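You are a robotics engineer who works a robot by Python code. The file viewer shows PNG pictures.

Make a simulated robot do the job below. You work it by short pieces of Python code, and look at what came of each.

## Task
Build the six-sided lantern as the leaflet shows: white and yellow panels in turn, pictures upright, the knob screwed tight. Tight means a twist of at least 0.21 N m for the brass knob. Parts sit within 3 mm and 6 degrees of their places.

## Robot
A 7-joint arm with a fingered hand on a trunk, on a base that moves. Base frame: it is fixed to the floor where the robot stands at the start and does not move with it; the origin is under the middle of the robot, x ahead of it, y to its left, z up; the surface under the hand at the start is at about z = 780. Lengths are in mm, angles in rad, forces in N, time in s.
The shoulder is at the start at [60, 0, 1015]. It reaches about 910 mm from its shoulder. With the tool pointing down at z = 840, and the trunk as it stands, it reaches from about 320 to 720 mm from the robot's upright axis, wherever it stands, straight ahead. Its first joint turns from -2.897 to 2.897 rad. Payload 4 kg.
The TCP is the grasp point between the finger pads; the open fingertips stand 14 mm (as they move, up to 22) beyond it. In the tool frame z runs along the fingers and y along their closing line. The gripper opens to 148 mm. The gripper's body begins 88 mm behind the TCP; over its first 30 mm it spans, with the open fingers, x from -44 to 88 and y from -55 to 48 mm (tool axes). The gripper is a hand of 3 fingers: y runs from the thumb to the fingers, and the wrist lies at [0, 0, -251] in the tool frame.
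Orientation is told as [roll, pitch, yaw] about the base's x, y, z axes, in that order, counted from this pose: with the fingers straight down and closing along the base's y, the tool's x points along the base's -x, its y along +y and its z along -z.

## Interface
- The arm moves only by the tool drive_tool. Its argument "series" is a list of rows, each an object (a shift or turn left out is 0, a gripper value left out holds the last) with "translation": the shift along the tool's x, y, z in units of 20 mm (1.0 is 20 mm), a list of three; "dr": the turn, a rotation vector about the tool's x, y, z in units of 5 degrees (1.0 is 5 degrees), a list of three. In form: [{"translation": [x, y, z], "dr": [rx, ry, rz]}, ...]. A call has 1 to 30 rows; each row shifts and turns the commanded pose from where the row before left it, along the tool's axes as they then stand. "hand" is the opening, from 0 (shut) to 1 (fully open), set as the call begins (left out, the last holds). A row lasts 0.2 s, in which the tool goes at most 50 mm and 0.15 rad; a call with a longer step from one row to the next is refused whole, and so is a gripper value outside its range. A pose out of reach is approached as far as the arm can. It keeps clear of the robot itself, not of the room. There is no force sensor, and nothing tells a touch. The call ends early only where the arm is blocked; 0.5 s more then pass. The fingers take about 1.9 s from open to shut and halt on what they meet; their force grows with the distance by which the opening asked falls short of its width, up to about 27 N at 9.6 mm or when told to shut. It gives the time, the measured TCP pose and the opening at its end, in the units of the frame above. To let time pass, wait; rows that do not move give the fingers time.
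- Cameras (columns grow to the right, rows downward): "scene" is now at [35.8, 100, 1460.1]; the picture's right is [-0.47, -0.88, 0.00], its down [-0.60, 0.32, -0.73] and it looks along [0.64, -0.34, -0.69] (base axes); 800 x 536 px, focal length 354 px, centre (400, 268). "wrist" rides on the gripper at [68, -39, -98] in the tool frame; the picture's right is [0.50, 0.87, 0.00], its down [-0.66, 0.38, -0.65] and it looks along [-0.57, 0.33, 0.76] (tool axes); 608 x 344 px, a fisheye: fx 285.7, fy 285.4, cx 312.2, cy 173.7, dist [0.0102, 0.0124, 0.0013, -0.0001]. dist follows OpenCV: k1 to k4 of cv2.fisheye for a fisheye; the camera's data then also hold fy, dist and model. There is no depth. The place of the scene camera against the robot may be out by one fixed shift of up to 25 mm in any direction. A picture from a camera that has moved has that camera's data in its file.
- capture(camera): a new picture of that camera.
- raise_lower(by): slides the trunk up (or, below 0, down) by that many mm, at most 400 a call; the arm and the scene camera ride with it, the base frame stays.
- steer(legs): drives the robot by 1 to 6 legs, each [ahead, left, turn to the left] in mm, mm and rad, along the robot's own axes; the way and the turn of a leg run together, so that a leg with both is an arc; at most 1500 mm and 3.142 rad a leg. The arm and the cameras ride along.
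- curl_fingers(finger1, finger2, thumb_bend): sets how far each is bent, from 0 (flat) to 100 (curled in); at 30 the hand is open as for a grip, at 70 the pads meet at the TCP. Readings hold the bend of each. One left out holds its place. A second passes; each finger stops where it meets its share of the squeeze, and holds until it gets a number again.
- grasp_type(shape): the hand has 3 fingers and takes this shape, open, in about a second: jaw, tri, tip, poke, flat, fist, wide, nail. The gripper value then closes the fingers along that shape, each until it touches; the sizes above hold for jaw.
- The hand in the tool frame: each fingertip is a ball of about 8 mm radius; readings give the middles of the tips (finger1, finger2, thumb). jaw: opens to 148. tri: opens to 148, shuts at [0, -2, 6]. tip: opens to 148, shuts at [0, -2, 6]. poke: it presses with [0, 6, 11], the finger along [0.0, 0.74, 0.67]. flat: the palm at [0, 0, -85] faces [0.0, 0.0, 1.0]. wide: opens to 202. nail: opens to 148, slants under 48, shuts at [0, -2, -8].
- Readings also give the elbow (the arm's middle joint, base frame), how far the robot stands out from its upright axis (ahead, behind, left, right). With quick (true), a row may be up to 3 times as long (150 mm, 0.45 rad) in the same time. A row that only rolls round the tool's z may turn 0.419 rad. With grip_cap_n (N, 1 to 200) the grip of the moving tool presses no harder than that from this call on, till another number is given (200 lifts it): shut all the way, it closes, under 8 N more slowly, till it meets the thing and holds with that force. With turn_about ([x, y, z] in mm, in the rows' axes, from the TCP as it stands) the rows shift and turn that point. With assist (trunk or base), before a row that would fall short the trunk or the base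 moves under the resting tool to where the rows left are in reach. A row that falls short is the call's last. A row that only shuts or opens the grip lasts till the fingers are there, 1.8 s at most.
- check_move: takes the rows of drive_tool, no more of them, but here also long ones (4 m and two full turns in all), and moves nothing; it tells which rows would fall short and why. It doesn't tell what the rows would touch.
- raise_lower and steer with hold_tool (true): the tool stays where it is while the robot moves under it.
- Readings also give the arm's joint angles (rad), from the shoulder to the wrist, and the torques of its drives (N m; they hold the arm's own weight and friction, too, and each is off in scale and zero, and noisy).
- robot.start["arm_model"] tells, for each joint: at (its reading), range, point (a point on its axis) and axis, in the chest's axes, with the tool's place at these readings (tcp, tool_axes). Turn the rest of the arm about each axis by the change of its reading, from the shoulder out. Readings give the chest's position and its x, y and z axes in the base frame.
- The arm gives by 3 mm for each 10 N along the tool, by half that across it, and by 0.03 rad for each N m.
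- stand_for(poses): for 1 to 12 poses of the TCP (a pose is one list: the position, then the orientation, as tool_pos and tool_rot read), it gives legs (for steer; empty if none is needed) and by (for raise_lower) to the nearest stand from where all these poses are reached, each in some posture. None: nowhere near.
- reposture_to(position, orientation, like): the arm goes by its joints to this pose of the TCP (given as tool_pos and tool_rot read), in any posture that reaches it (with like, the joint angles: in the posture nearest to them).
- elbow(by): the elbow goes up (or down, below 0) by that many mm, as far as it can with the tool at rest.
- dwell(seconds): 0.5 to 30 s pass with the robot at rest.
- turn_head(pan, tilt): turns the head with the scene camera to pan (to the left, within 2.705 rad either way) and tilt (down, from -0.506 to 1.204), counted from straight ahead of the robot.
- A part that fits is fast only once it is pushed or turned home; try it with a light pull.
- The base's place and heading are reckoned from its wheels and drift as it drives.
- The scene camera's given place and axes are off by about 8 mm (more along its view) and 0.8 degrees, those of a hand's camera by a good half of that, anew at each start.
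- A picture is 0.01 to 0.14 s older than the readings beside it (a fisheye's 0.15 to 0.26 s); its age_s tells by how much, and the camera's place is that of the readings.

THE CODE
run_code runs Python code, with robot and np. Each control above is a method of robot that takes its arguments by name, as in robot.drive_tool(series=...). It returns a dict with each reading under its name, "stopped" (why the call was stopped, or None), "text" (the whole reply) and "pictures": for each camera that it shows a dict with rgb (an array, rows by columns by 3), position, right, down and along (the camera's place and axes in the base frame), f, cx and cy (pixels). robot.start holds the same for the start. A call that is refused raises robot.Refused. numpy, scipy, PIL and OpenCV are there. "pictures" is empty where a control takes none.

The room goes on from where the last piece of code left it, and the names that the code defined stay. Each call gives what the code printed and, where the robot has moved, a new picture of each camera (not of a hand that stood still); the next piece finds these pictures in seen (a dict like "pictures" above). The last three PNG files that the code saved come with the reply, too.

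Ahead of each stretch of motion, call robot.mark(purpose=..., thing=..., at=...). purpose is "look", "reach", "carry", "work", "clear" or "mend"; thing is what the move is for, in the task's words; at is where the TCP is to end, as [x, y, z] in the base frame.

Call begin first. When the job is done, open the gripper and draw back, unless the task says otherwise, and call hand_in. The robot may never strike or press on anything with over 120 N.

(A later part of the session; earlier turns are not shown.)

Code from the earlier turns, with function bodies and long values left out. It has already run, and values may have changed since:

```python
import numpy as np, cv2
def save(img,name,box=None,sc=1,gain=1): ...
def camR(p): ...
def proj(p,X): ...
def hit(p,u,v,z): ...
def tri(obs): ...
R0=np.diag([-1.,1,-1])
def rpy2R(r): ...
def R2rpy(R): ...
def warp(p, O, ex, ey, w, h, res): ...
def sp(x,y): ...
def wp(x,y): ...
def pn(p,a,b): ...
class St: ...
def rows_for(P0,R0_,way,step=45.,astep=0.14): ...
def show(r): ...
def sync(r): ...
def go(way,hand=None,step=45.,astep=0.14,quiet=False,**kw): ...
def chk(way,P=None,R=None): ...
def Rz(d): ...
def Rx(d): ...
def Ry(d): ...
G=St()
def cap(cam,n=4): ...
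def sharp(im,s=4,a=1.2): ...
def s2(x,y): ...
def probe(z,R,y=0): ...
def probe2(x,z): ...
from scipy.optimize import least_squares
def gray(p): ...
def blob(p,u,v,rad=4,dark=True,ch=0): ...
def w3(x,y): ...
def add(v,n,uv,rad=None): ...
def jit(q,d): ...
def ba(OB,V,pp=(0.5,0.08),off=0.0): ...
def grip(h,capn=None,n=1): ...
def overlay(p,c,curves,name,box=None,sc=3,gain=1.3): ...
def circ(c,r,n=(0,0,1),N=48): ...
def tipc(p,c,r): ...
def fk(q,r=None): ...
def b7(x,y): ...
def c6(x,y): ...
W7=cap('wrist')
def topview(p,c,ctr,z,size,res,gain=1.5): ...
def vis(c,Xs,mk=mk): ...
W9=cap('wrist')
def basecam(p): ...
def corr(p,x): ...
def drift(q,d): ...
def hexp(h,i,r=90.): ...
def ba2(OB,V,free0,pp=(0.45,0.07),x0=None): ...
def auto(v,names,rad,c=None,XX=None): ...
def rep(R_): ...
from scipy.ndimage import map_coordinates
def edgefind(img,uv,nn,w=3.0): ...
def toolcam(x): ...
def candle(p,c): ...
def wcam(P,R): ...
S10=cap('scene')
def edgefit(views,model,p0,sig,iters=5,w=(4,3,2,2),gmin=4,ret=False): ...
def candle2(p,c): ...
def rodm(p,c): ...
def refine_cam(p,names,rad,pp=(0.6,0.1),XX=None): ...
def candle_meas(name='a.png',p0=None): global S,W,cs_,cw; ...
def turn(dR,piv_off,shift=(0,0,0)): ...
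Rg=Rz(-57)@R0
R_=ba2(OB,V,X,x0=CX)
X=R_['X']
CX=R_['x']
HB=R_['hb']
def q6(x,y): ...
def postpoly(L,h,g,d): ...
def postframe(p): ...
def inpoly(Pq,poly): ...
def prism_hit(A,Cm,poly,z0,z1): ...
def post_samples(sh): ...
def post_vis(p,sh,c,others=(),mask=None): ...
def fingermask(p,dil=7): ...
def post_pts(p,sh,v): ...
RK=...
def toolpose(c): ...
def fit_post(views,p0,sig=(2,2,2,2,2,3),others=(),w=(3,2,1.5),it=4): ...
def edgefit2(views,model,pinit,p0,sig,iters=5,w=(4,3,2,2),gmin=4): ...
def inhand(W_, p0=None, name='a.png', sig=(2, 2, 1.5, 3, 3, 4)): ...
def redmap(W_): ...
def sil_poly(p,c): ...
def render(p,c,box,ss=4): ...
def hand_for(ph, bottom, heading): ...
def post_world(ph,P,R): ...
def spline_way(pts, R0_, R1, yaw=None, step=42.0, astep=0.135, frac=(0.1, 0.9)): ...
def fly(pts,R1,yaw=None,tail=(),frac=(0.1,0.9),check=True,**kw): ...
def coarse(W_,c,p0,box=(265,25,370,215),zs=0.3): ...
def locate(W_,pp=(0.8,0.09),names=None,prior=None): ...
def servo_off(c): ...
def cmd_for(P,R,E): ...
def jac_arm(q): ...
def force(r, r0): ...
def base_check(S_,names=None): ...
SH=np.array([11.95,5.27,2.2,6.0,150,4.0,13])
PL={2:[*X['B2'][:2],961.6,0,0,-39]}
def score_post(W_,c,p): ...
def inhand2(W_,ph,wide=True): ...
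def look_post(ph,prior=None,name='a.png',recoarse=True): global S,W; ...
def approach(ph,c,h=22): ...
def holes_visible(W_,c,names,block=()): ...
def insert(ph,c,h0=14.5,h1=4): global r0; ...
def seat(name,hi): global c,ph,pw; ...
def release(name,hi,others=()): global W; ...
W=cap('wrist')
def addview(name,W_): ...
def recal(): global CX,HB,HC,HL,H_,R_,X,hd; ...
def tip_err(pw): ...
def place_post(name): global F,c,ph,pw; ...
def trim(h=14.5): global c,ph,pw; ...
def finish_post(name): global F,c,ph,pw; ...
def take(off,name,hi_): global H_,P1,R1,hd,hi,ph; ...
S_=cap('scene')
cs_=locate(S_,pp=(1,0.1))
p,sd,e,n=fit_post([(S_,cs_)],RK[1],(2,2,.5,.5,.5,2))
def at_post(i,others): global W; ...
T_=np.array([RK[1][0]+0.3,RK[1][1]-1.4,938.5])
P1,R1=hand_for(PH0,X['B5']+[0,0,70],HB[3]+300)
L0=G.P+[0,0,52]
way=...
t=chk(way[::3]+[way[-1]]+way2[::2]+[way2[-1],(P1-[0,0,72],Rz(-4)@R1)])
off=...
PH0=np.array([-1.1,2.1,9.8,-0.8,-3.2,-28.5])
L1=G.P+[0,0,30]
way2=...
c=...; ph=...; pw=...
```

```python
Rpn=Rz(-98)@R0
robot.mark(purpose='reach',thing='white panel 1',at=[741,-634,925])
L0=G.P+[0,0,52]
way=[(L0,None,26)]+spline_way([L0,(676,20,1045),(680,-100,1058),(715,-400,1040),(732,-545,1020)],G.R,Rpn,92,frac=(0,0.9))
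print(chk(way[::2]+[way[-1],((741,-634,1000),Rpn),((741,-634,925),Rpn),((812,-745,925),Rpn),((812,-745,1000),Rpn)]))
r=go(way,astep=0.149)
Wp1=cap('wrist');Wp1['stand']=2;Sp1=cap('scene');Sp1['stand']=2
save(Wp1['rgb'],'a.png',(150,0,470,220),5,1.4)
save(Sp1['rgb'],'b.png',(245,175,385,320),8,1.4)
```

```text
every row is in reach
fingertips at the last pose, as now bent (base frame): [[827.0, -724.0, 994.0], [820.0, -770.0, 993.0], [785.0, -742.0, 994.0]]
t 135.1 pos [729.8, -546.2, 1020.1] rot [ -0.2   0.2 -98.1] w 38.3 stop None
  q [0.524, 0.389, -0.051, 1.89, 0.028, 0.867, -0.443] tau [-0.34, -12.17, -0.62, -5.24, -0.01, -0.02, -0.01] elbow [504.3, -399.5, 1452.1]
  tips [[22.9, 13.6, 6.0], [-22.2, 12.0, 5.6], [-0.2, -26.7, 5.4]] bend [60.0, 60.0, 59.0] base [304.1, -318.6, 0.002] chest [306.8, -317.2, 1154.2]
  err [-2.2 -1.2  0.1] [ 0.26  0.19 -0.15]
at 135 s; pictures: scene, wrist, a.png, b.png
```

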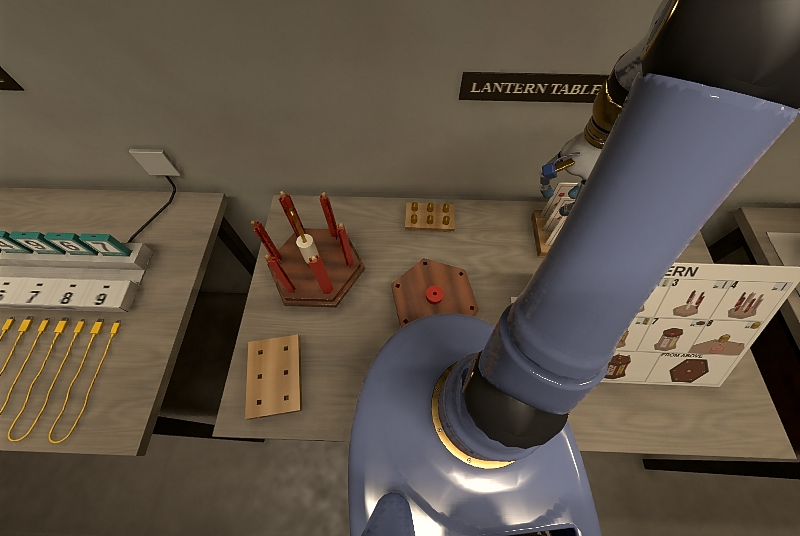

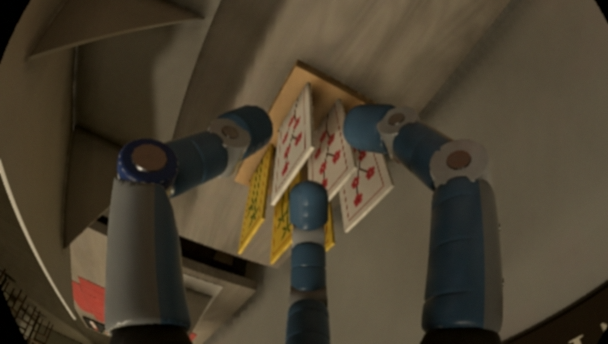

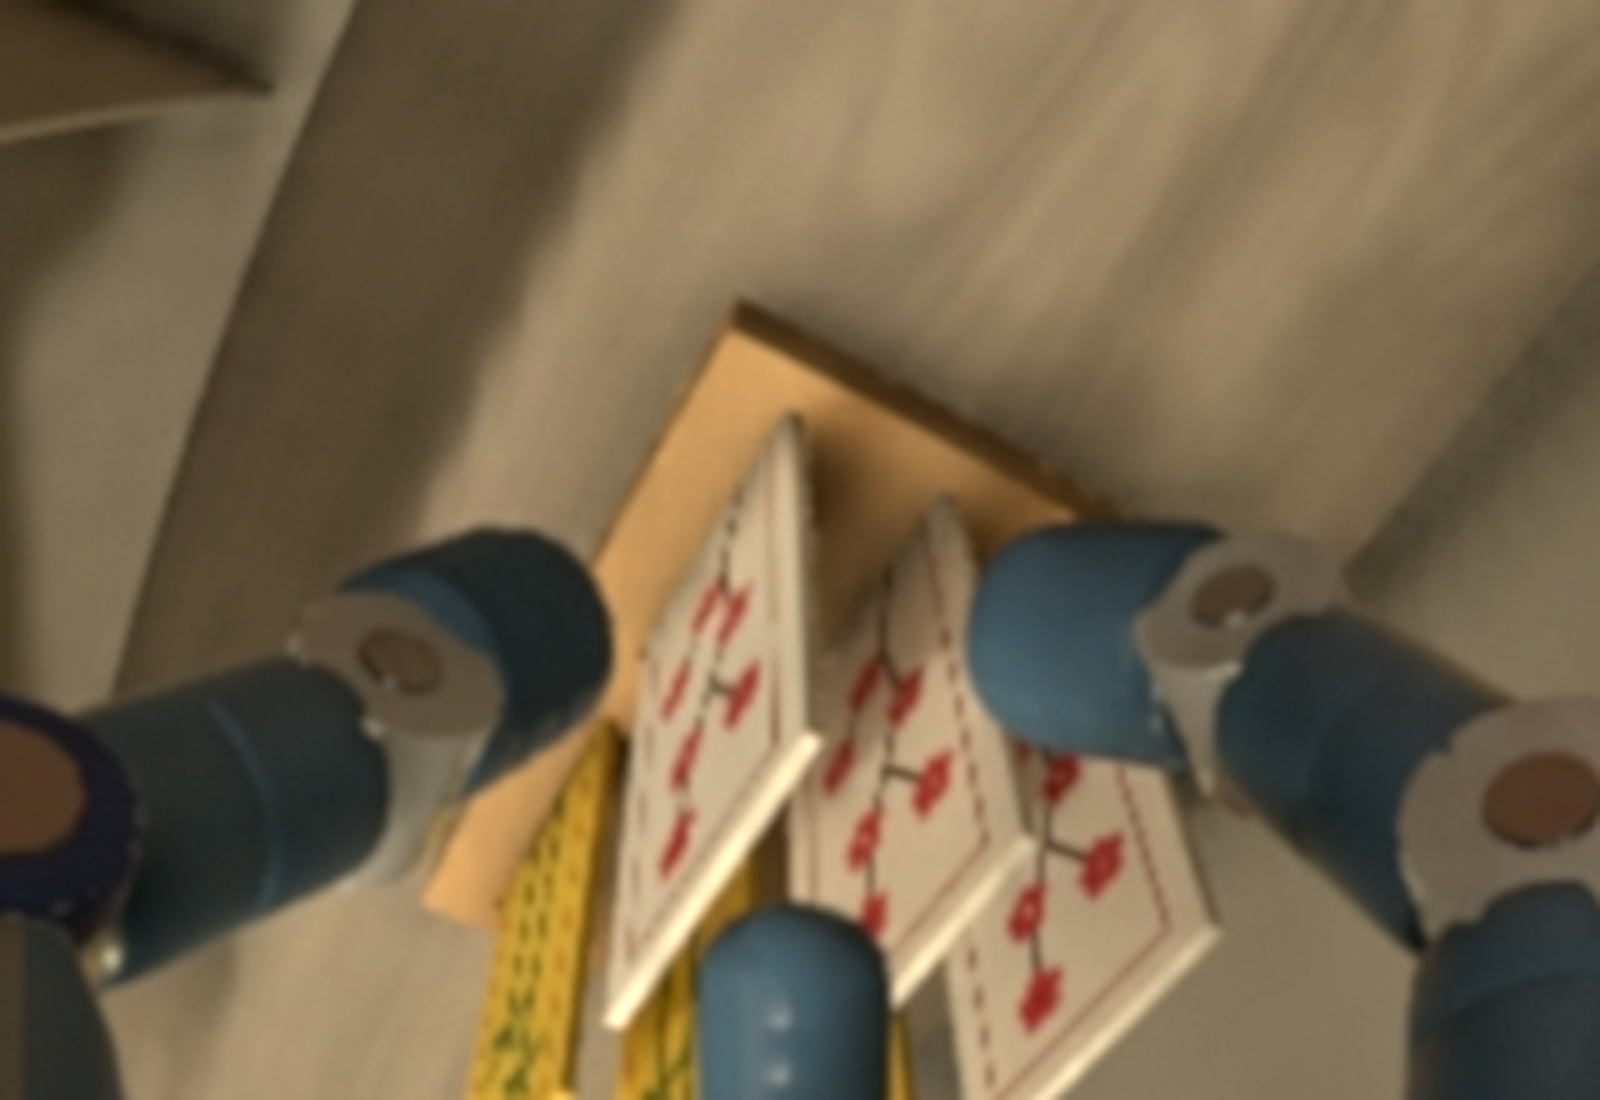

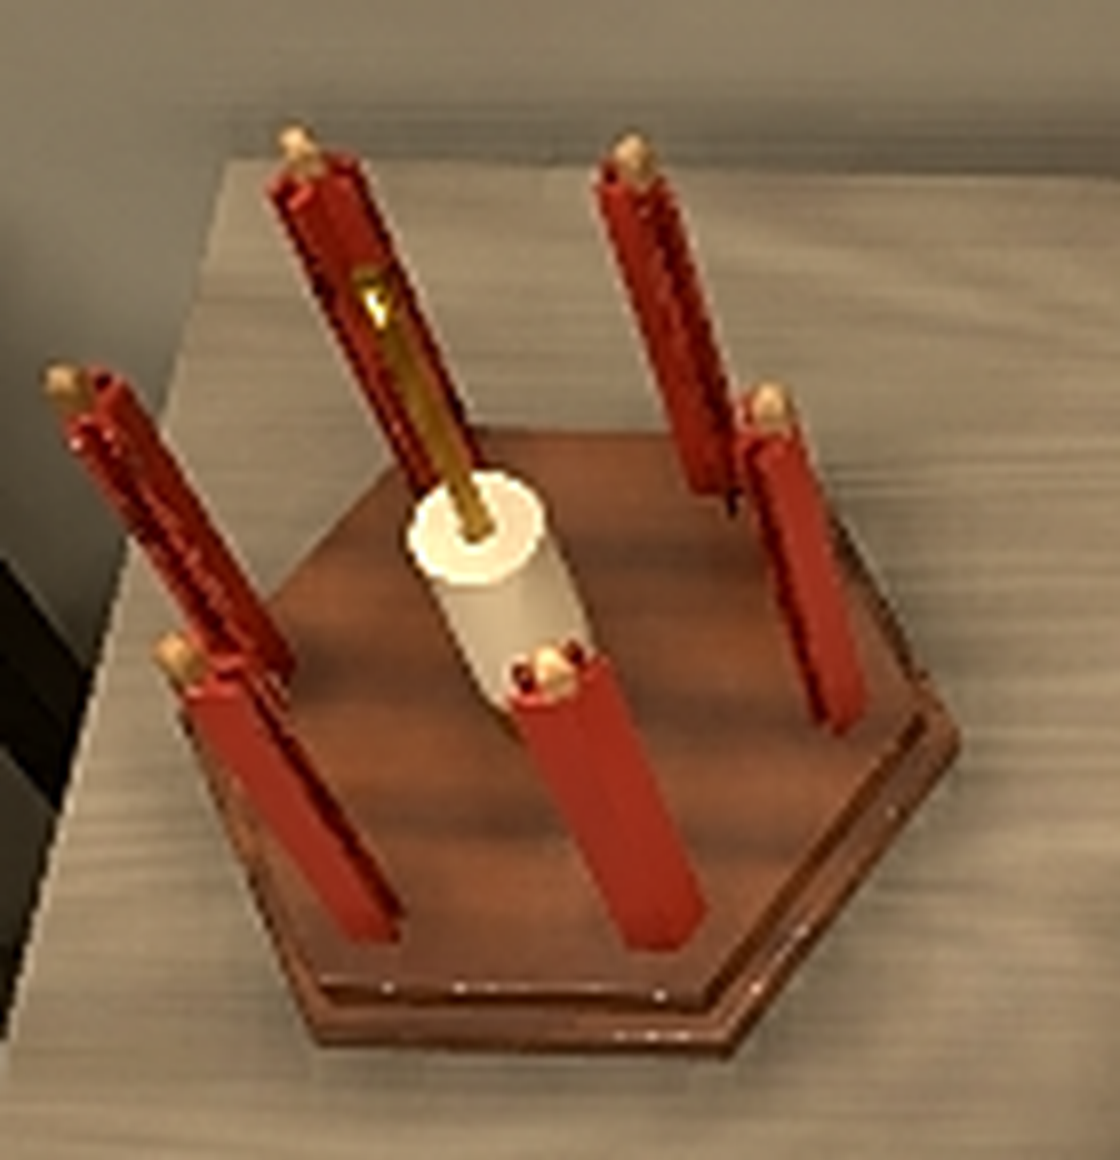

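```python
cs_=locate(Sp1,pp=(1,0.1))
for k in range(6):
    q=[*X['B%d'%k][:2],961.5,0,0,HB[3]+60*k]
    p,sd,e,n=fit_post([(Sp1,cs_)],q,(.4,.4,3,1,1,3),[[*X['B%d'%j][:2],961.5,0,0,HB[3]+60*j] for j in range(6) if j!=k]);print(k,p-q,e,n,'wrist heading',round((PL[k][5]-q[5]+180)%360-180,1))
cp=corr(Wp1,CX);c9=R_['C']['W9'];c7=R_['C']['W7'];c10=R_['C']['S10']
def a5(x,y): return (150+x/5-.5,y/5-.5)
save(W7['rgb'],'a.png',(0,0,130,180),6,1.4);save(W9['rgb'],'b.png',(0,80,120,200),9,1.4);save(S10['rgb'],'c.png',(525,172,655,268),11,1.3)
print(hit(cp,*a5(812,740),934),hit(cp,*a5(615,1022),934),hit(cp,*a5(1025,843),934),hit(cp,*a5(1213,928),934))
```

```text
holes ['L1', 'L2', 'L3', 'L4'] d [-0.05 -0.14 -0.07 -0.02  0.01 -0.  ] res 0.17
0 [-0.    0.13  2.38 -1.08 -0.68 -0.18] 0.19 85 wrist heading -0.8
1 [ 0.09 -0.26  0.69  0.31 -0.03 -0.78] 0.28 71 wrist heading -0.9
2 [-0.03  0.23  0.51 -0.23 -0.28 -4.25] 0.19 72 wrist heading -1.3
3 [-0.1   0.54  0.29  0.73 -0.13  1.97] 0.29 77 wrist heading -1.1
4 [-0.09  0.13 -1.51 -0.07  0.16  4.6 ] 0.22 62 wrist heading -0.6
5 [-0.02  0.1   0.57 -0.01 -0.19  0.24] 0.21 68 wrist heading -0.5
[ 750.07 -593.53  934.  ] [ 739.87 -667.21  934.  ] [ 790.82 -599.69  934.  ] [ 831.85 -604.39  934.  ]
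at 135 s; pictures: a.png, b.png, c.png
```

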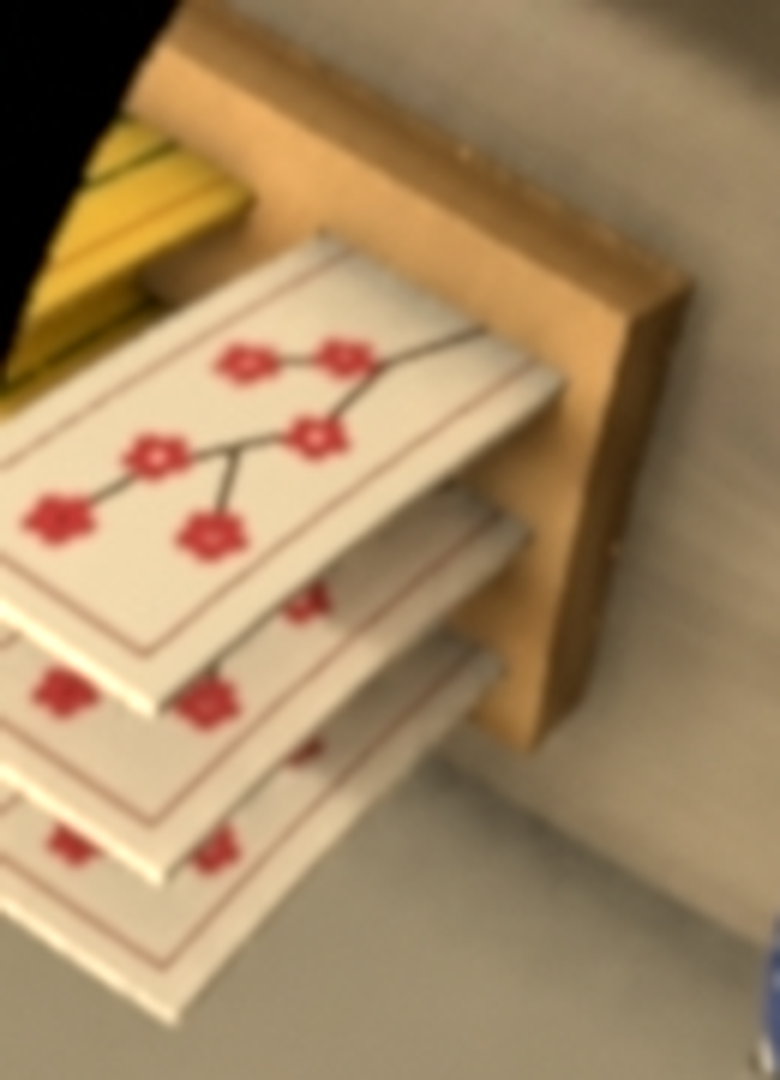

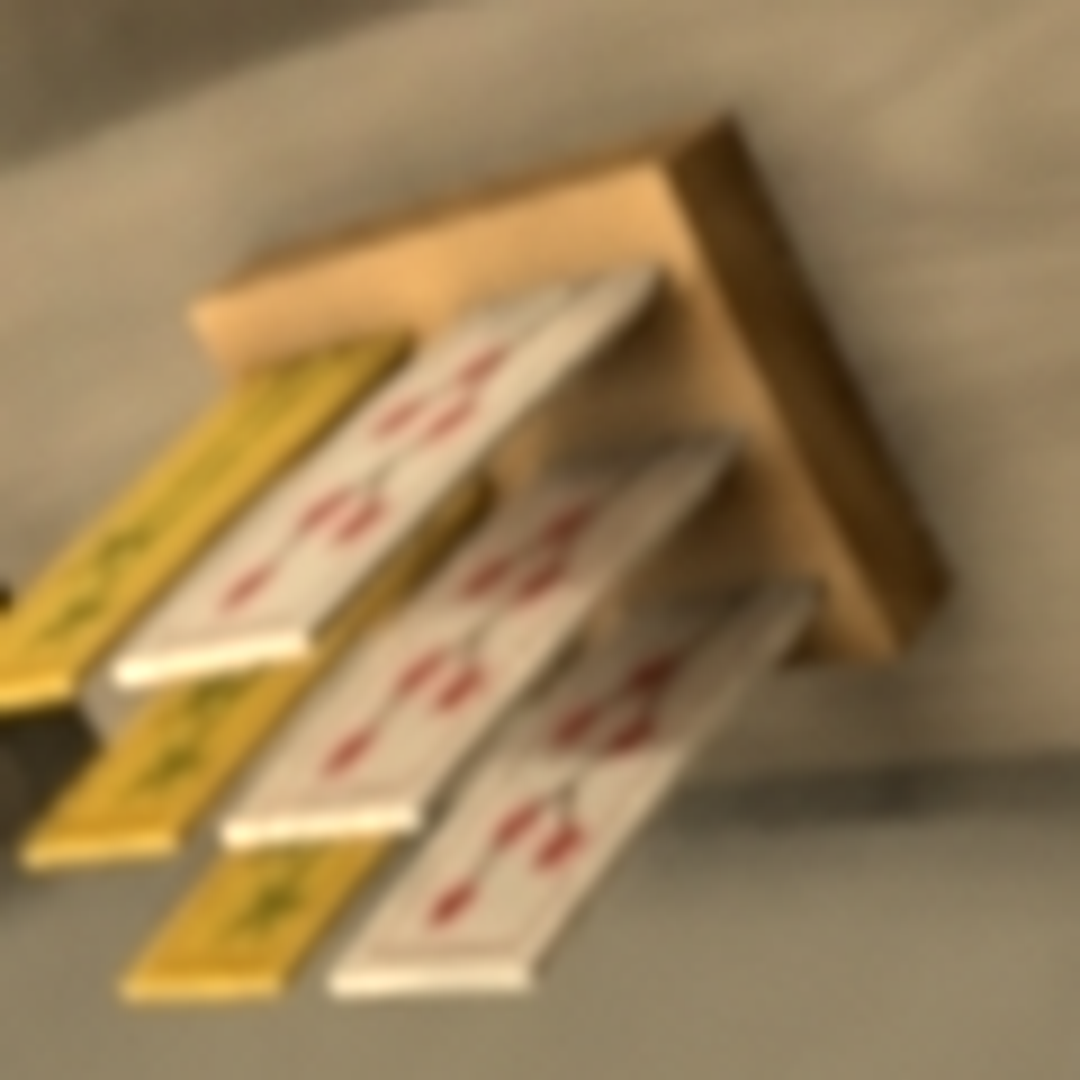

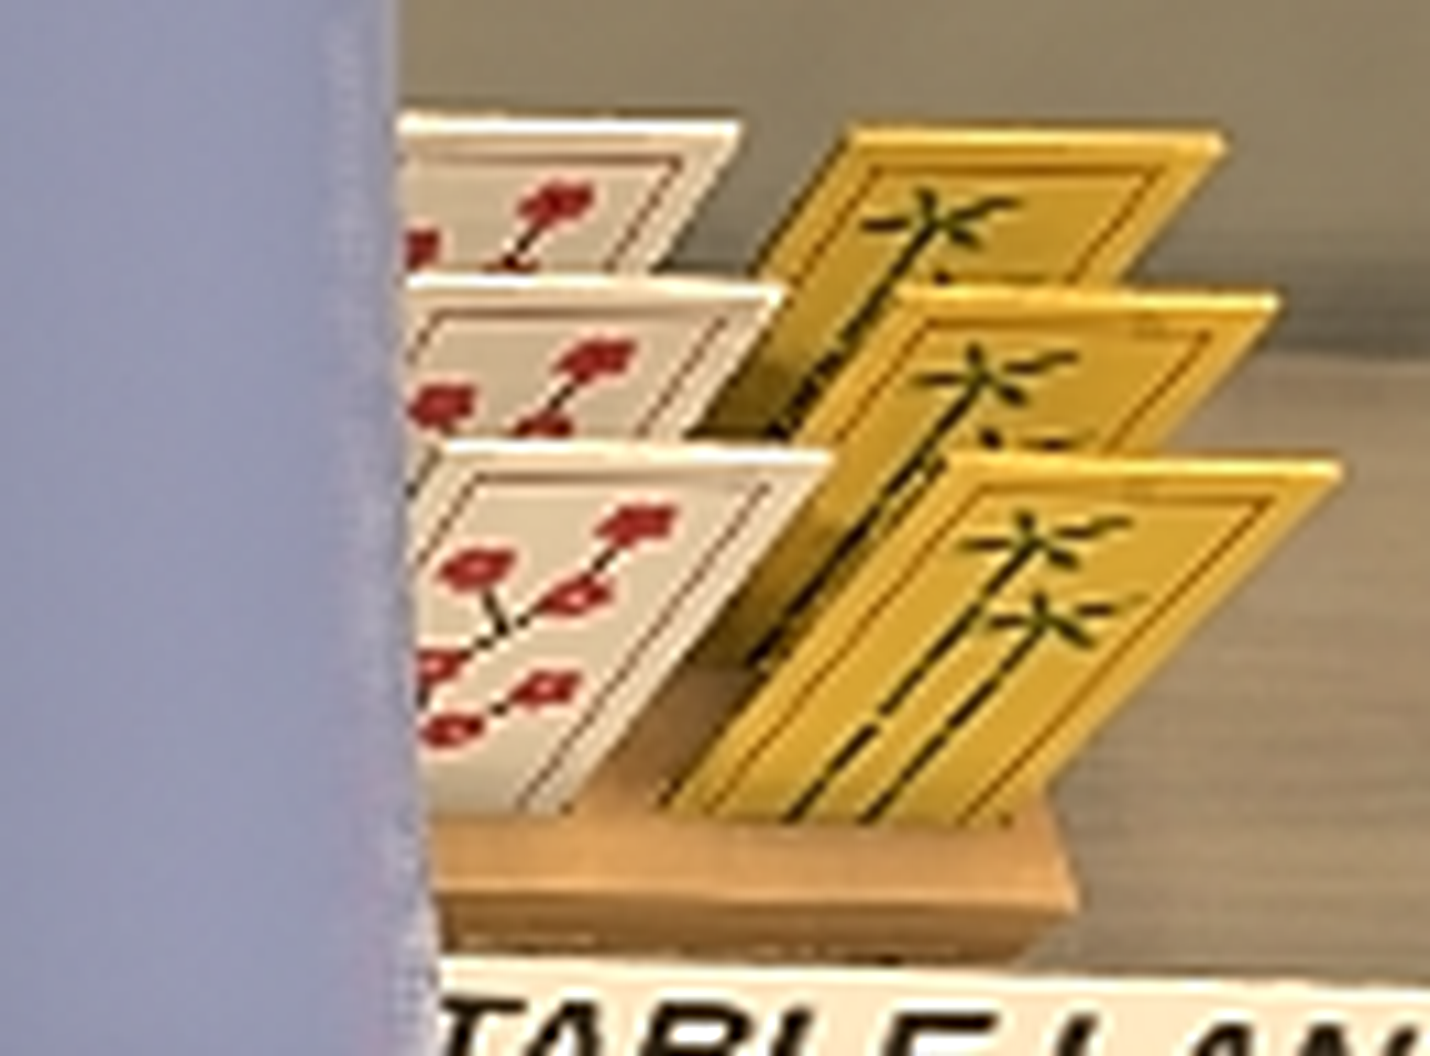

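```python
def b9(x,y): return (x/9-.5,80+y/9-.5)
def c11(x,y): return (525+x/11-.5,172+y/11-.5)
def a6(x,y): return (x/6-.5,y/6-.5)
cor={'w1L':[(cp,*a5(813,738)),(c9,*b9(308,645)),(c7,*a6(157,712)),(c10,*c11(445,449))],
'w1R':[(cp,*a5(614,1024)),(c9,*b9(118,673)),(c10,*c11(833,458))],
'w2L':[(cp,*a5(1027,842)),(c9,*b9(416,818)),(c7,*a6(163,880))],
'w2R':[(c9,*b9(223,833)),(c10,*c11(783,293))],
'w3L':[(cp,*a5(1214,927)),(c9,*b9(531,977)),(c7,*a6(178,1018))],
'w3R':[(c9,*b9(333,986)),(c10,*c11(742,128))],
'y1L':[(c9,*b9(75,688)),(c10,*c11(950,460))],'y2L':[(c9,*b9(178,840)),(c10,*c11(897,294))],'y2R':[(c9,*b9(23,856)),(c10,*c11(1280,301))],'y3L':[(c9,*b9(281,988)),(c10,*c11(850,133))],'y3R':[(c9,*b9(124,991)),(c10,*c11(1224,142))]}
PC={}
for k,o in cor.items(): PC[k],e=tri(o);print(k,PC[k],np.abs(e).max())
print('y1R',hit(c10,*c11(1342,468),PC['y2R'][2]))
print('slot',tri([(cp,*a5(794,413)),(c9,*b9(658,268)),(c7,*a6(563,378))]),'rack',tri([(cp,*a5(731,327)),(c9,*b9(660,165)),(c7,*a6(629,318))])[0],tri([(cp,*a5(740,298)),(c9,*b9(733,113)),(c7,*a6(691,280))])[0])
```

```text
w1L [ 749.74 -593.8   930.93] 1.7
w1R [ 738.69 -670.1   931.06] 1.5
w2L [ 790.54 -599.05  932.35] 1.7
w2R [ 778.02 -672.83  932.84] 0.3
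w3L [ 832.29 -604.63  931.51] 1.4
w3R [ 821.29 -680.13  932.2 ] 0.4
y1L [ 735.88 -693.17  930.42] 0.3
y2L [ 776.41 -697.09  931.38] 0.4
y2R [ 765.39 -773.03  932.65] 0.5
y3L [ 817.83 -702.19  932.39] 0.3
y3R [ 807.16 -779.09  932.27] 0.5
y1R [ 725.27 -768.61  932.65]
slot (array([ 743.2 , -593.  ,  806.61]), [array([-1.6, -0.6]), array([0.6, 0.6]), array([-0.5,  0.3])]) rack [ 723.43 -578.85  804.04] [ 724.74 -580.3   777.11]
at 135 s; pictures: none, as the robot has not moved
```

```python
PS=np.array([76.5,148.,3.0])   # width, height, thickness
def panframe(p):
    up=-np.array([p[3],p[4],-PS[1]]);up/=np.linalg.norm(up);o=np.array([np.cos(np.radians(p[5])),np.sin(np.radians(p[5])),0]);o-=up*(o@up);o/=np.linalg.norm(o)
    return np.array(p[:3]),np.stack([o,np.cross(up,o),up],1)   # columns: outward normal, along, up
def pan_samples(p,c,ps=None,zmin=None):
    ps=PS if ps is None else ps;O,F=panframe(p);Cm=F.T@(c['position']-O);w,h,t=ps[0]/2,ps[1],ps[2]/2;s_=np.sign(Cm[0]);Xs=[];Ts=[];K=[]
    for y in np.linspace(-w+3,w-3,16):
        Xs.append([-s_*t,y,0]);Ts.append([0,1,0]);K.append(0)      # far top edge
        Xs.append([s_*t,y,0]);Ts.append([0,1,0]);K.append(4)       # near top edge
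        Xs.append([s_*t,y,-h]);Ts.append([0,1,0]);K.append(1)      # bottom edge
    for e in (1,-1):
        side=e*Cm[1]>w     # this side face is seen
        for z in np.linspace(-3,-h+3,22): Xs.append([-s_*t if side else s_*t,e*w,z]);Ts.append([0,0,1]);K.append(2 if e*Cm[1]>0 else 3)
    Xs=np.array(Xs,float);return O+Xs@F.T,np.array(Ts,float)@F.T,np.array(K),Xs
def box_block(Xw,c,q,m=1.5):
    O,F=panframe(q);A=(Xw-O)@F;Cm=F.T@(c['position']-O);t=(0-A[:,0])/(Cm[0]-A[:,0]);Q=A+t[:,None]*(Cm-A)
    return (t>0)&(t<1)&(np.abs(Q[:,1])<PS[0]/2+m+2)&(Q[:,2]<m+3)&(Q[:,2]>-PS[1])
def pmask(W_,dil=7):
    im=cv2.GaussianBlur(np.asarray(W_['rgb'],np.float32),(0,0),1);m=((im[...,2]>im[...,0]*0.97)).astype(np.uint8)
    m=cv2.morphologyEx(m,cv2.MORPH_OPEN,np.ones((3,3),np.uint8))
    if W_.get('model')=='fisheye': m[135:,95:215]=1;m[112:175,200:268]=1;m[100:150,365:420]=1;m[130:,400:510]=1;m[215:,285:330]=1
    return cv2.dilate(m,np.ones((dil,dil),np.uint8))>0
def pan_vis(p,c,W_,others=(),zmin=None,kinds=(0,1,2,3)):
    Xw,Tw,K,Xl=pan_samples(p,c);v=np.isin(K,kinds)
    if zmin is not None: v&=Xw[:,2]>zmin
    for q in others: v&=~box_block(Xw,c,q)
    m=pmask(W_);uv=proj(c,Xw);Hh,Ww=m.shape
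    v&=(uv[:,0]>4)&(uv[:,0]<Ww-5)&(uv[:,1]>4)&(uv[:,1]<Hh-5)
    v&=~m[np.clip(uv[:,1].round().astype(int),0,Hh-1),np.clip(uv[:,0].round().astype(int),0,Ww-1)]
    return v
def pan_pts(p,c,v,ps=None):
    a=pan_samples(p,c,ps);return a[0][v],a[1][v]
def fit_pan(views,p0,sig,others=(),zmin=None,w=(3,2,1.5),pinit=None,kinds=(0,1,2,3)):
    p=np.array(p0 if pinit is None else pinit,float)
    for rnd in range(2):
        for W_,c in views: c['vp']=pan_vis(p,c,W_,others,zmin,kinds)
        p,sd,e,n=edgefit2([(W_['rgb'],c) for W_,c in views],lambda q,c:pan_pts(q,c,c['vp']),p,p0,sig,iters=3,w=w if rnd==0 else (1.3,),gmin=4)
    return p,sd,e,n
uN=np.array([np.cos(np.radians(171.8)),np.sin(np.radians(171.8))])
PR={'w1':[744.2,-632,931.8,0,0,171.8],'w2':[785,-637,931.8,0,0,171.8],'w3':[826.7,-642.4,931.8,0,0,171.8],'y1':[730.5,-731,931.8,0,0,171.8],'y2':[771,-735.3,931.8,0,0,171.8],'y3':[812.5,-740.6,931.8,0,0,171.8]}
Rpn=Rz(171.8-270)@R0
T_=np.array([*(np.array(PR['w1'][:2])+uN*1.0),926])
r=fly([T_+[-3,35,75],T_+[0,0,52]],Rpn,tail=[(T_+[0,0,40],Rpn,14)])
Wp2=cap('wrist');Wp2['stand']=2;c=corr(Wp2,CX)
for k in ('w1','w2','w3','y1'):
    p,sd,e,n=fit_pan([(Wp2,c)],PR[k],(2,2,.7,2,.3,1),[PR[j] for j in PR if j!=k],810);print(k,p,e,n)
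    if k=='w1': pts=pan_pts(p,c,c['vp'])[0]
overlay(Wp2,c,[[a] for a in pts],'a.png',(200,10,440,250),5,1.4)
```

```text
t 136.2 pos [742.3, -630.6, 964.6] rot [ -0.2   0.1 -98.2] w 38.3 stop None
  q [0.649, 0.627, -0.065, 1.681, 0.051, 0.84, -0.588] tau [-0.71, -15.21, -0.67, -4.96, -0.01, -0.04, 0.01] elbow [542.8, -457.2, 1407.8]
  tips [[22.9, 13.6, 6.0], [-22.2, 12.0, 5.6], [-0.2, -26.7, 5.4]] bend [60.0, 60.0, 59.0] base [304.1, -318.6, 0.002] chest [306.9, -317.6, 1154.2]
  err [-0.91  1.26 -1.4 ] [ 0.15  0.21 -0.  ]
w1 [ 745.41 -632.9   931.58   -4.45    0.04  172.25] 0.12 51
w2 [ 786.59 -637.09  931.92   -4.49    0.09  172.38] 0.23 42
w3 [ 828.1  -642.35  932.02   -3.32   -0.09  171.93] 0.14 25
y1 [ 731.1  -735.27  931.83   -4.32    0.05  173.41] 0.19 41
at 136 s; pictures: scene, wrist, a.png
```

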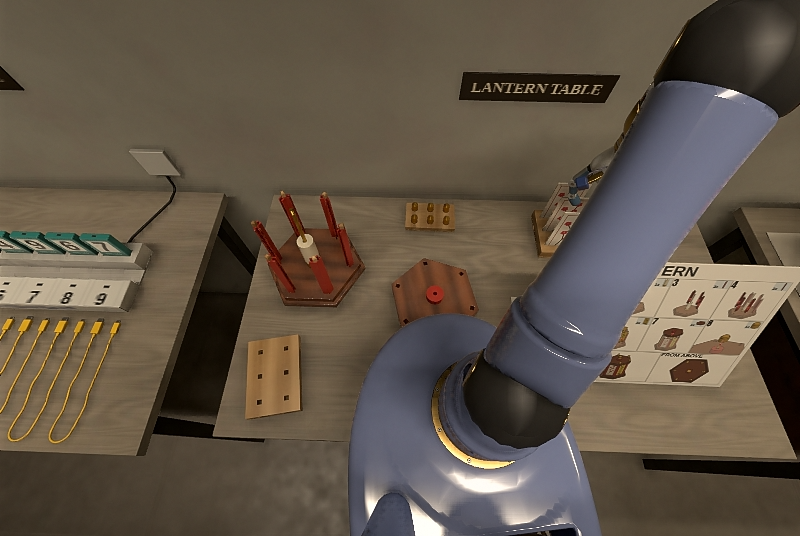

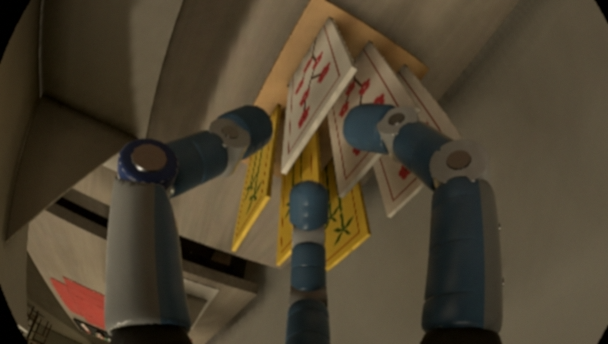

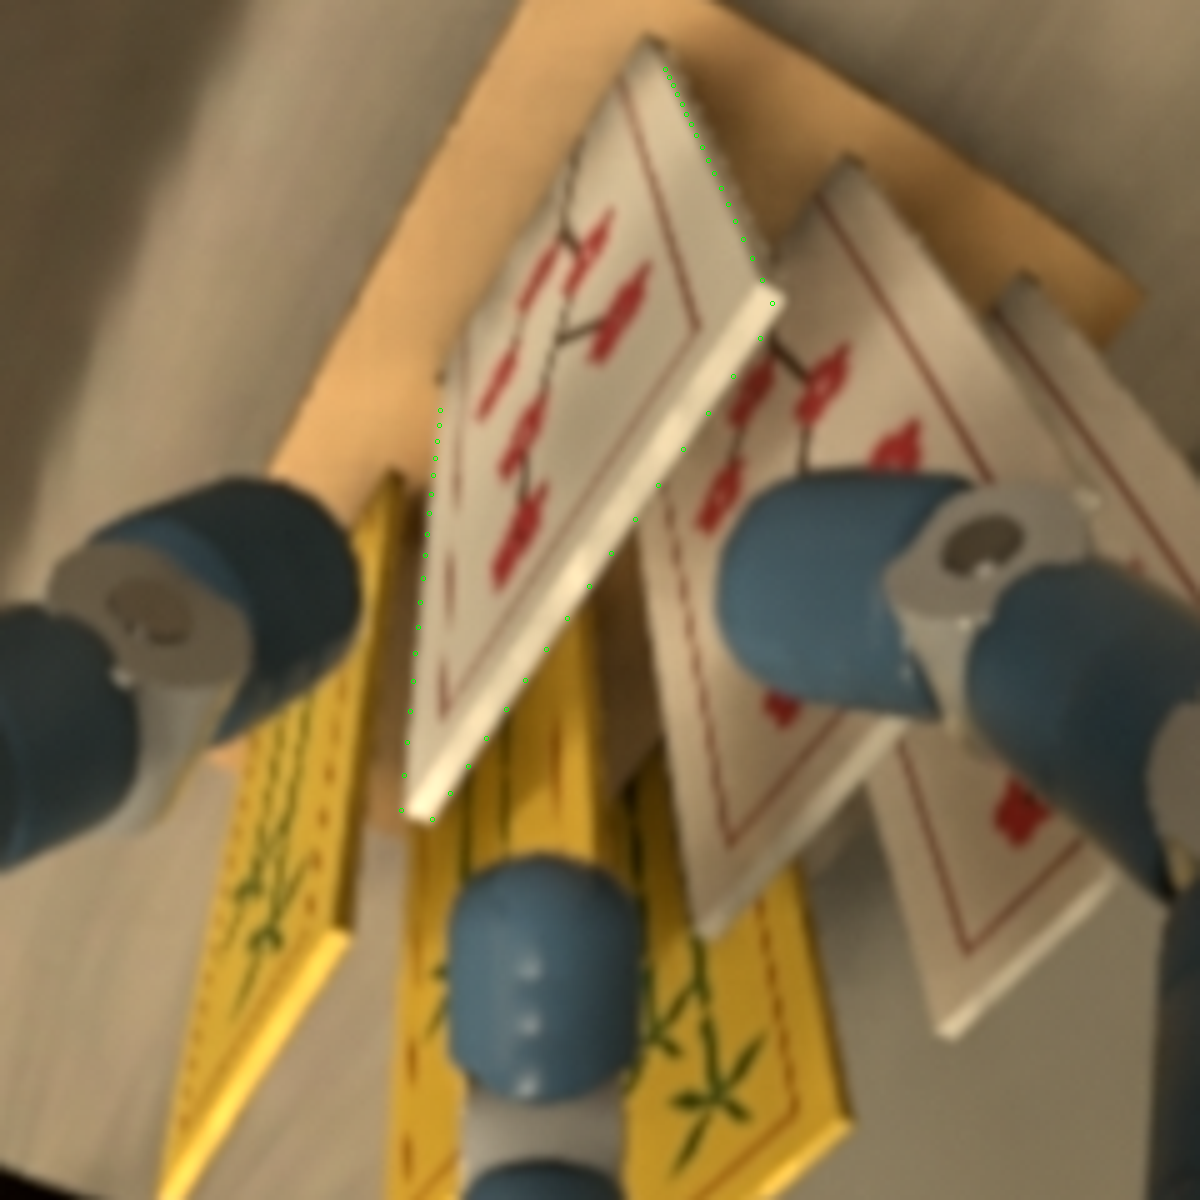

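```python
def ridgefind(img,uv,nn,w=3.0):
    ts=np.arange(-w,w+0.01,0.25);P_=uv[:,None,:]+ts[None,:,None]*nn[:,None,:];g_=np.log(img[:,:,1]+8);tt=np.stack([nn[:,1],-nn[:,0]],1)[:,None,:]
    def smp(d):
        return sum(map_coordinates(g_,[(P_+d*nn[:,None,:]+k*tt)[...,1],(P_+d*nn[:,None,:]+k*tt)[...,0]],order=1,mode='nearest') for k in (-1.5,0,1.5))/3
    l,m,r_=smp(-1.5),smp(0),smp(1.5);g=(np.minimum(l,r_)-m)*0.5+((l+r_)/2-m)*0.5
    i=np.clip(g.argmax(1),1,len(ts)-2);k=np.arange(len(uv));a,b,c=g[k,i-1],g[k,i],g[k,i+1];d=np.clip(0.5*(a-c)/np.minimum(a-2*b+c,-1e-6),-1,1)
    ok=(g.argmax(1)>0)&(g.argmax(1)<len(ts)-1)
    return ts[i]+0.25*d,b*ok*160
def linefit(views,model,pinit,p0,sig,ws=(3,2,1.5,1.3),gmin=4,full=False):
    # model(p,c)-> points, tangents, is_ridge
    p=np.array(pinit,float);p0=np.array(p0,float);sig=np.array(sig,float)
    for wi in ws:
        dat=[]
        for img,c in views:
            Xs,Ts,rg=model(p,c)
            if len(Xs)<2: continue
            uv=proj(c,Xs);t=proj(c,Xs+0.1*Ts)-uv;t/=np.linalg.norm(t,axis=1)[:,None];nn=np.stack([-t[:,1],t[:,0]],1)
            d,g=edgefind(img,uv,nn,wi)
            if rg.any(): d[rg],g[rg]=ridgefind(img,uv[rg],nn[rg],wi)
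            dat.append((c,uv+d[:,None]*nn,nn,(g>gmin)*1.0,g))
        def res(q): return np.concatenate([((proj(c,model(q,c)[0])-m)*nn).sum(1)*wt for c,m,nn,wt,g in dat])
        for k in range(2):
            e=res(p);sc=wi/3 if k else wi/1.8
            ww=1/np.sqrt(1+(e/sc)**2)/0.4
            o=least_squares(lambda q:np.r_[res(q)*ww,(q-p0)/sig],p);p=o.x
    e=res(p);wt=np.concatenate([a[3] for a in dat]);sc=float(((np.abs(e)<0.5)*wt).sum()/len(wt))
    return p,np.sqrt(np.diag(np.linalg.pinv(o.jac.T@o.jac))),round(float(np.median(np.abs(e[wt>0]))),2),round(sc,2)
PS=np.array([76.5,148.,3.0,31.,7.,7.])   # width, height, thickness, frame half width, frame below top, frame above bottom
def pan_samples(p,c,ps=None):
    ps=PS if ps is None else ps;O,F=panframe(p);Cm=F.T@(c['position']-O);w,h,t=ps[0]/2,ps[1],ps[2]/2;s_=np.sign(Cm[0]);Xs=[];Ts=[];K=[]
    for y in np.linspace(-1,1,14):
        Xs.append([-s_*t,y*(w-3),0]);Ts.append([0,1,0]);K.append(0)
        Xs.append([s_*t,y*(w-3),0]);Ts.append([0,1,0]);K.append(4)
        Xs.append([s_*t,y*(w-4),-h]);Ts.append([0,1,0]);K.append(1)
        Xs.append([s_*t,y*(ps[3]-3),-ps[4]]);Ts.append([0,1,0]);K.append(5)
        Xs.append([s_*t,y*(ps[3]-3),-h+ps[5]]);Ts.append([0,1,0]);K.append(6)
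    for e in (1,-1):
        near=e*Cm[1]>0
        for z in np.linspace(0,1,22):
            Xs.append([s_*t,e*w,-3-z*(h-8)]);Ts.append([0,0,1]);K.append(2 if near else 3)
            Xs.append([s_*t,e*ps[3],-ps[4]-4-z*(h-24)]);Ts.append([0,0,1]);K.append(7)
            Xs.append([-s_*t,e*w,-3-z*(h-8)]);Ts.append([0,0,1]);K.append(8 if e*Cm[1]>w else 9)
    Xs=np.array(Xs,float);return O+Xs@F.T,np.array(Ts,float)@F.T,np.array(K),Xs
def pan_pts(p,c,v,ps=None):
    a=pan_samples(p,c,ps);return a[0][v],a[1][v],np.isin(a[2][v],(5,6,7))
KINDS=(0,1,3,5,6,7)
views=[(Wp2,corr(Wp2,CX)),(Wp1,corr(Wp1,CX)),(W7,c7),(W9,c9),(S10,c10)]
PR['w1']=[745.2,-632.5,931.6,-5,0.7,172]
for W_,c in views:
    c['vp']=pan_vis(PR['w1'],c,W_,(),812,(0,3,5,7,2) if W_ is not S10 else (0,3,5,7))
    if W_ is S10: c['vp']&=proj(c,pan_samples(PR['w1'],c)[0])[:,0]>566
    if W_ is W7: c['vp']&=np.hypot(*(proj(c,pan_samples(PR['w1'],c)[0])-[312,174]).T)<312
for i,(W_,c) in enumerate(views): c['i']=i
def mod(q,c):
    p=q[:6].copy();p[:3]+=q[10+3*c['i']:13+3*c['i']];return pan_pts(p,c,c['vp'],np.array([q[6],148,q[7],q[8],q[9],7]))
q0=np.r_[PR['w1'],76.5,3,31,7,np.zeros(15)]
q,sd,e,sc=linefit([(W_['rgb'],c) for W_,c in views],mod,q0,q0,np.r_[2,2,2,3,.5,1,1,.3,2,2,[0.7]*15]);print(q,sd,e,sc)
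ims=[overlay(Wp2,views[0][1],[[a] for a in mod(q,views[0][1])[0]],None,(265,10,375,190),6,1.4),overlay(W7,c7,[[a] for a in mod(q,c7)[0]],None,(0,30,110,138),10,1.4)]
save(np.hstack([np.array(a) for a in ims]),'a.png')
```

```text
[ 744.91 -631.73  931.83   -5.37    0.72  172.15   77.86    3.22   28.92    8.4     0.86    0.14   -1.14    0.52   -0.39    0.98    0.26    0.28
    0.14   -1.73   -0.17    0.23    0.06    0.23   -0.18] [0.42 0.59 0.67 0.23 0.32 0.11 0.34 0.16 0.14 0.35 0.36 0.44 0.46 0.36 0.47 0.53 0.5  0.5  0.45 0.38 0.65 0.51 0.46 0.51 0.56] 0.12 0.8
at 136 s; pictures: a.png
```

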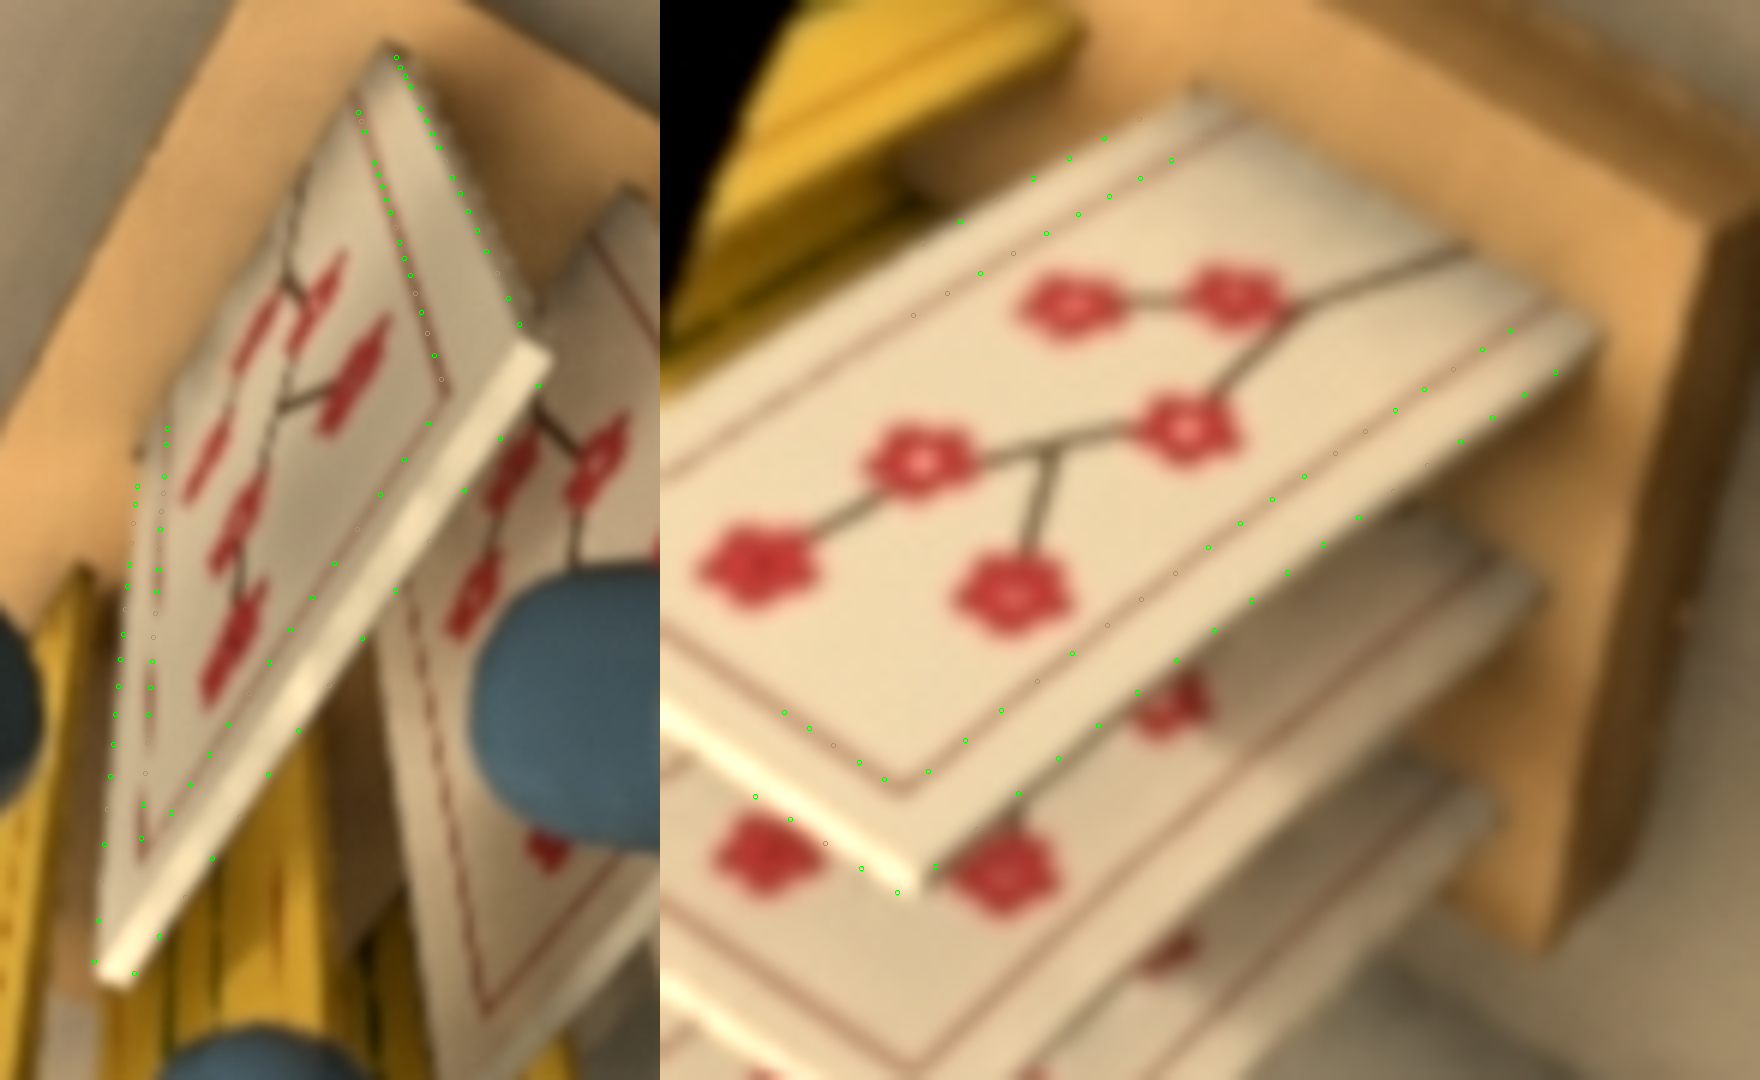

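```python
PS=np.array([77.3,148.,3.1,28.95,8.4,8.4])
def fit_pan(views,p0,sig,others=(),zmin=None,ws=(3,2,1.5),pinit=None,kinds=KINDS):
    p=np.array(p0 if pinit is None else pinit,float)
    for rnd in range(2):
        for W_,c in views: c['vp']=pan_vis(p,c,W_,others,zmin,kinds)
        p,sd,e,n=linefit([(W_['rgb'],c) for W_,c in views],lambda q,c:pan_pts(q,c,c['vp']),p,p0,sig,ws if rnd==0 else (1.5,1.2))
    return p,sd,e,n
def draw_pan(W_,c,p,name,box=(230,10,410,240),sc=5,extra=(),kinds=KINDS):
    v=pan_vis(p,c,W_,(),None,kinds);return overlay(W_,c,[[a] for a in pan_pts(p,c,v)[0]]+list(extra),name,box,sc,1.4)
T_=np.array([742.4,-631.8,926.5])
r=go([(T_,Rpn,14)],grip_cap_n=6)
W=cap('wrist');c=corr(W,CX);p,sd,e,n=fit_pan([(W,c)],[745.3,-631.7,931.6,-5.4,.7,172.1],(2,2,.7,2,.5,1),(),812,kinds=(0,3,5,7));print(p,e,n)
Pt,Rt=toolpose(c);print('in tool',Rt.T@(p[:3]-Pt));draw_pan(W,c,p,'b.png',sc=4)
r=robot.curl_fingers(finger1=62.3,finger2=62.3,thumb_bend=72);G.r=r;show(r)
W=cap('wrist');save(W['rgb'],'a.png',(230,10,410,240),5,1.4)
```

```text
t 137.3 pos [740.9, -633.6, 926.5] rot [ -0.1   0.1 -98.3] w 38.3 stop None
  q [0.656, 0.698, -0.059, 1.695, 0.056, 0.752, -0.595] tau [-0.05, -14.85, -0.44, -4.65, 0.05, -0.04, -0.06] elbow [558.2, -469.8, 1388.0]
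  tips [[22.9, 13.6, 6.0], [-22.2, 12.0, 5.6], [-0.2, -26.7, 5.4]] bend [60.0, 60.0, 59.0] base [304.1, -318.6, 0.002] chest [306.8, -317.5, 1154.2]
  err [-1.5 -1.8 -0. ] [ 0.06  0.05 -0.06]
[ 744.4  -631.47  931.65   -3.68    0.58  171.98] 0.09 0.91
in tool [ 2.38  3.38 -4.67]
t 138.6 pos [740.8, -633.7, 926.1] rot [ -0.1   0.1 -98.3] w 19.2 stop None
  q [0.656, 0.698, -0.059, 1.696, 0.056, 0.75, -0.597] tau [-0.33, -15.3, -0.48, -4.95, 0.07, 0.03, -0.02] elbow [559.6, -467.4, 1386.7]
  tips [[20.3, 10.5, 6.6], [-19.9, 11.9, 5.7], [0.6, -16.8, 5.5]] bend [62.0, 62.0, 65.0] base [304.1, -318.6, 0.002] chest [306.9, -317.6, 1154.2]
at 139 s; pictures: scene, wrist, b.png, a.png
```

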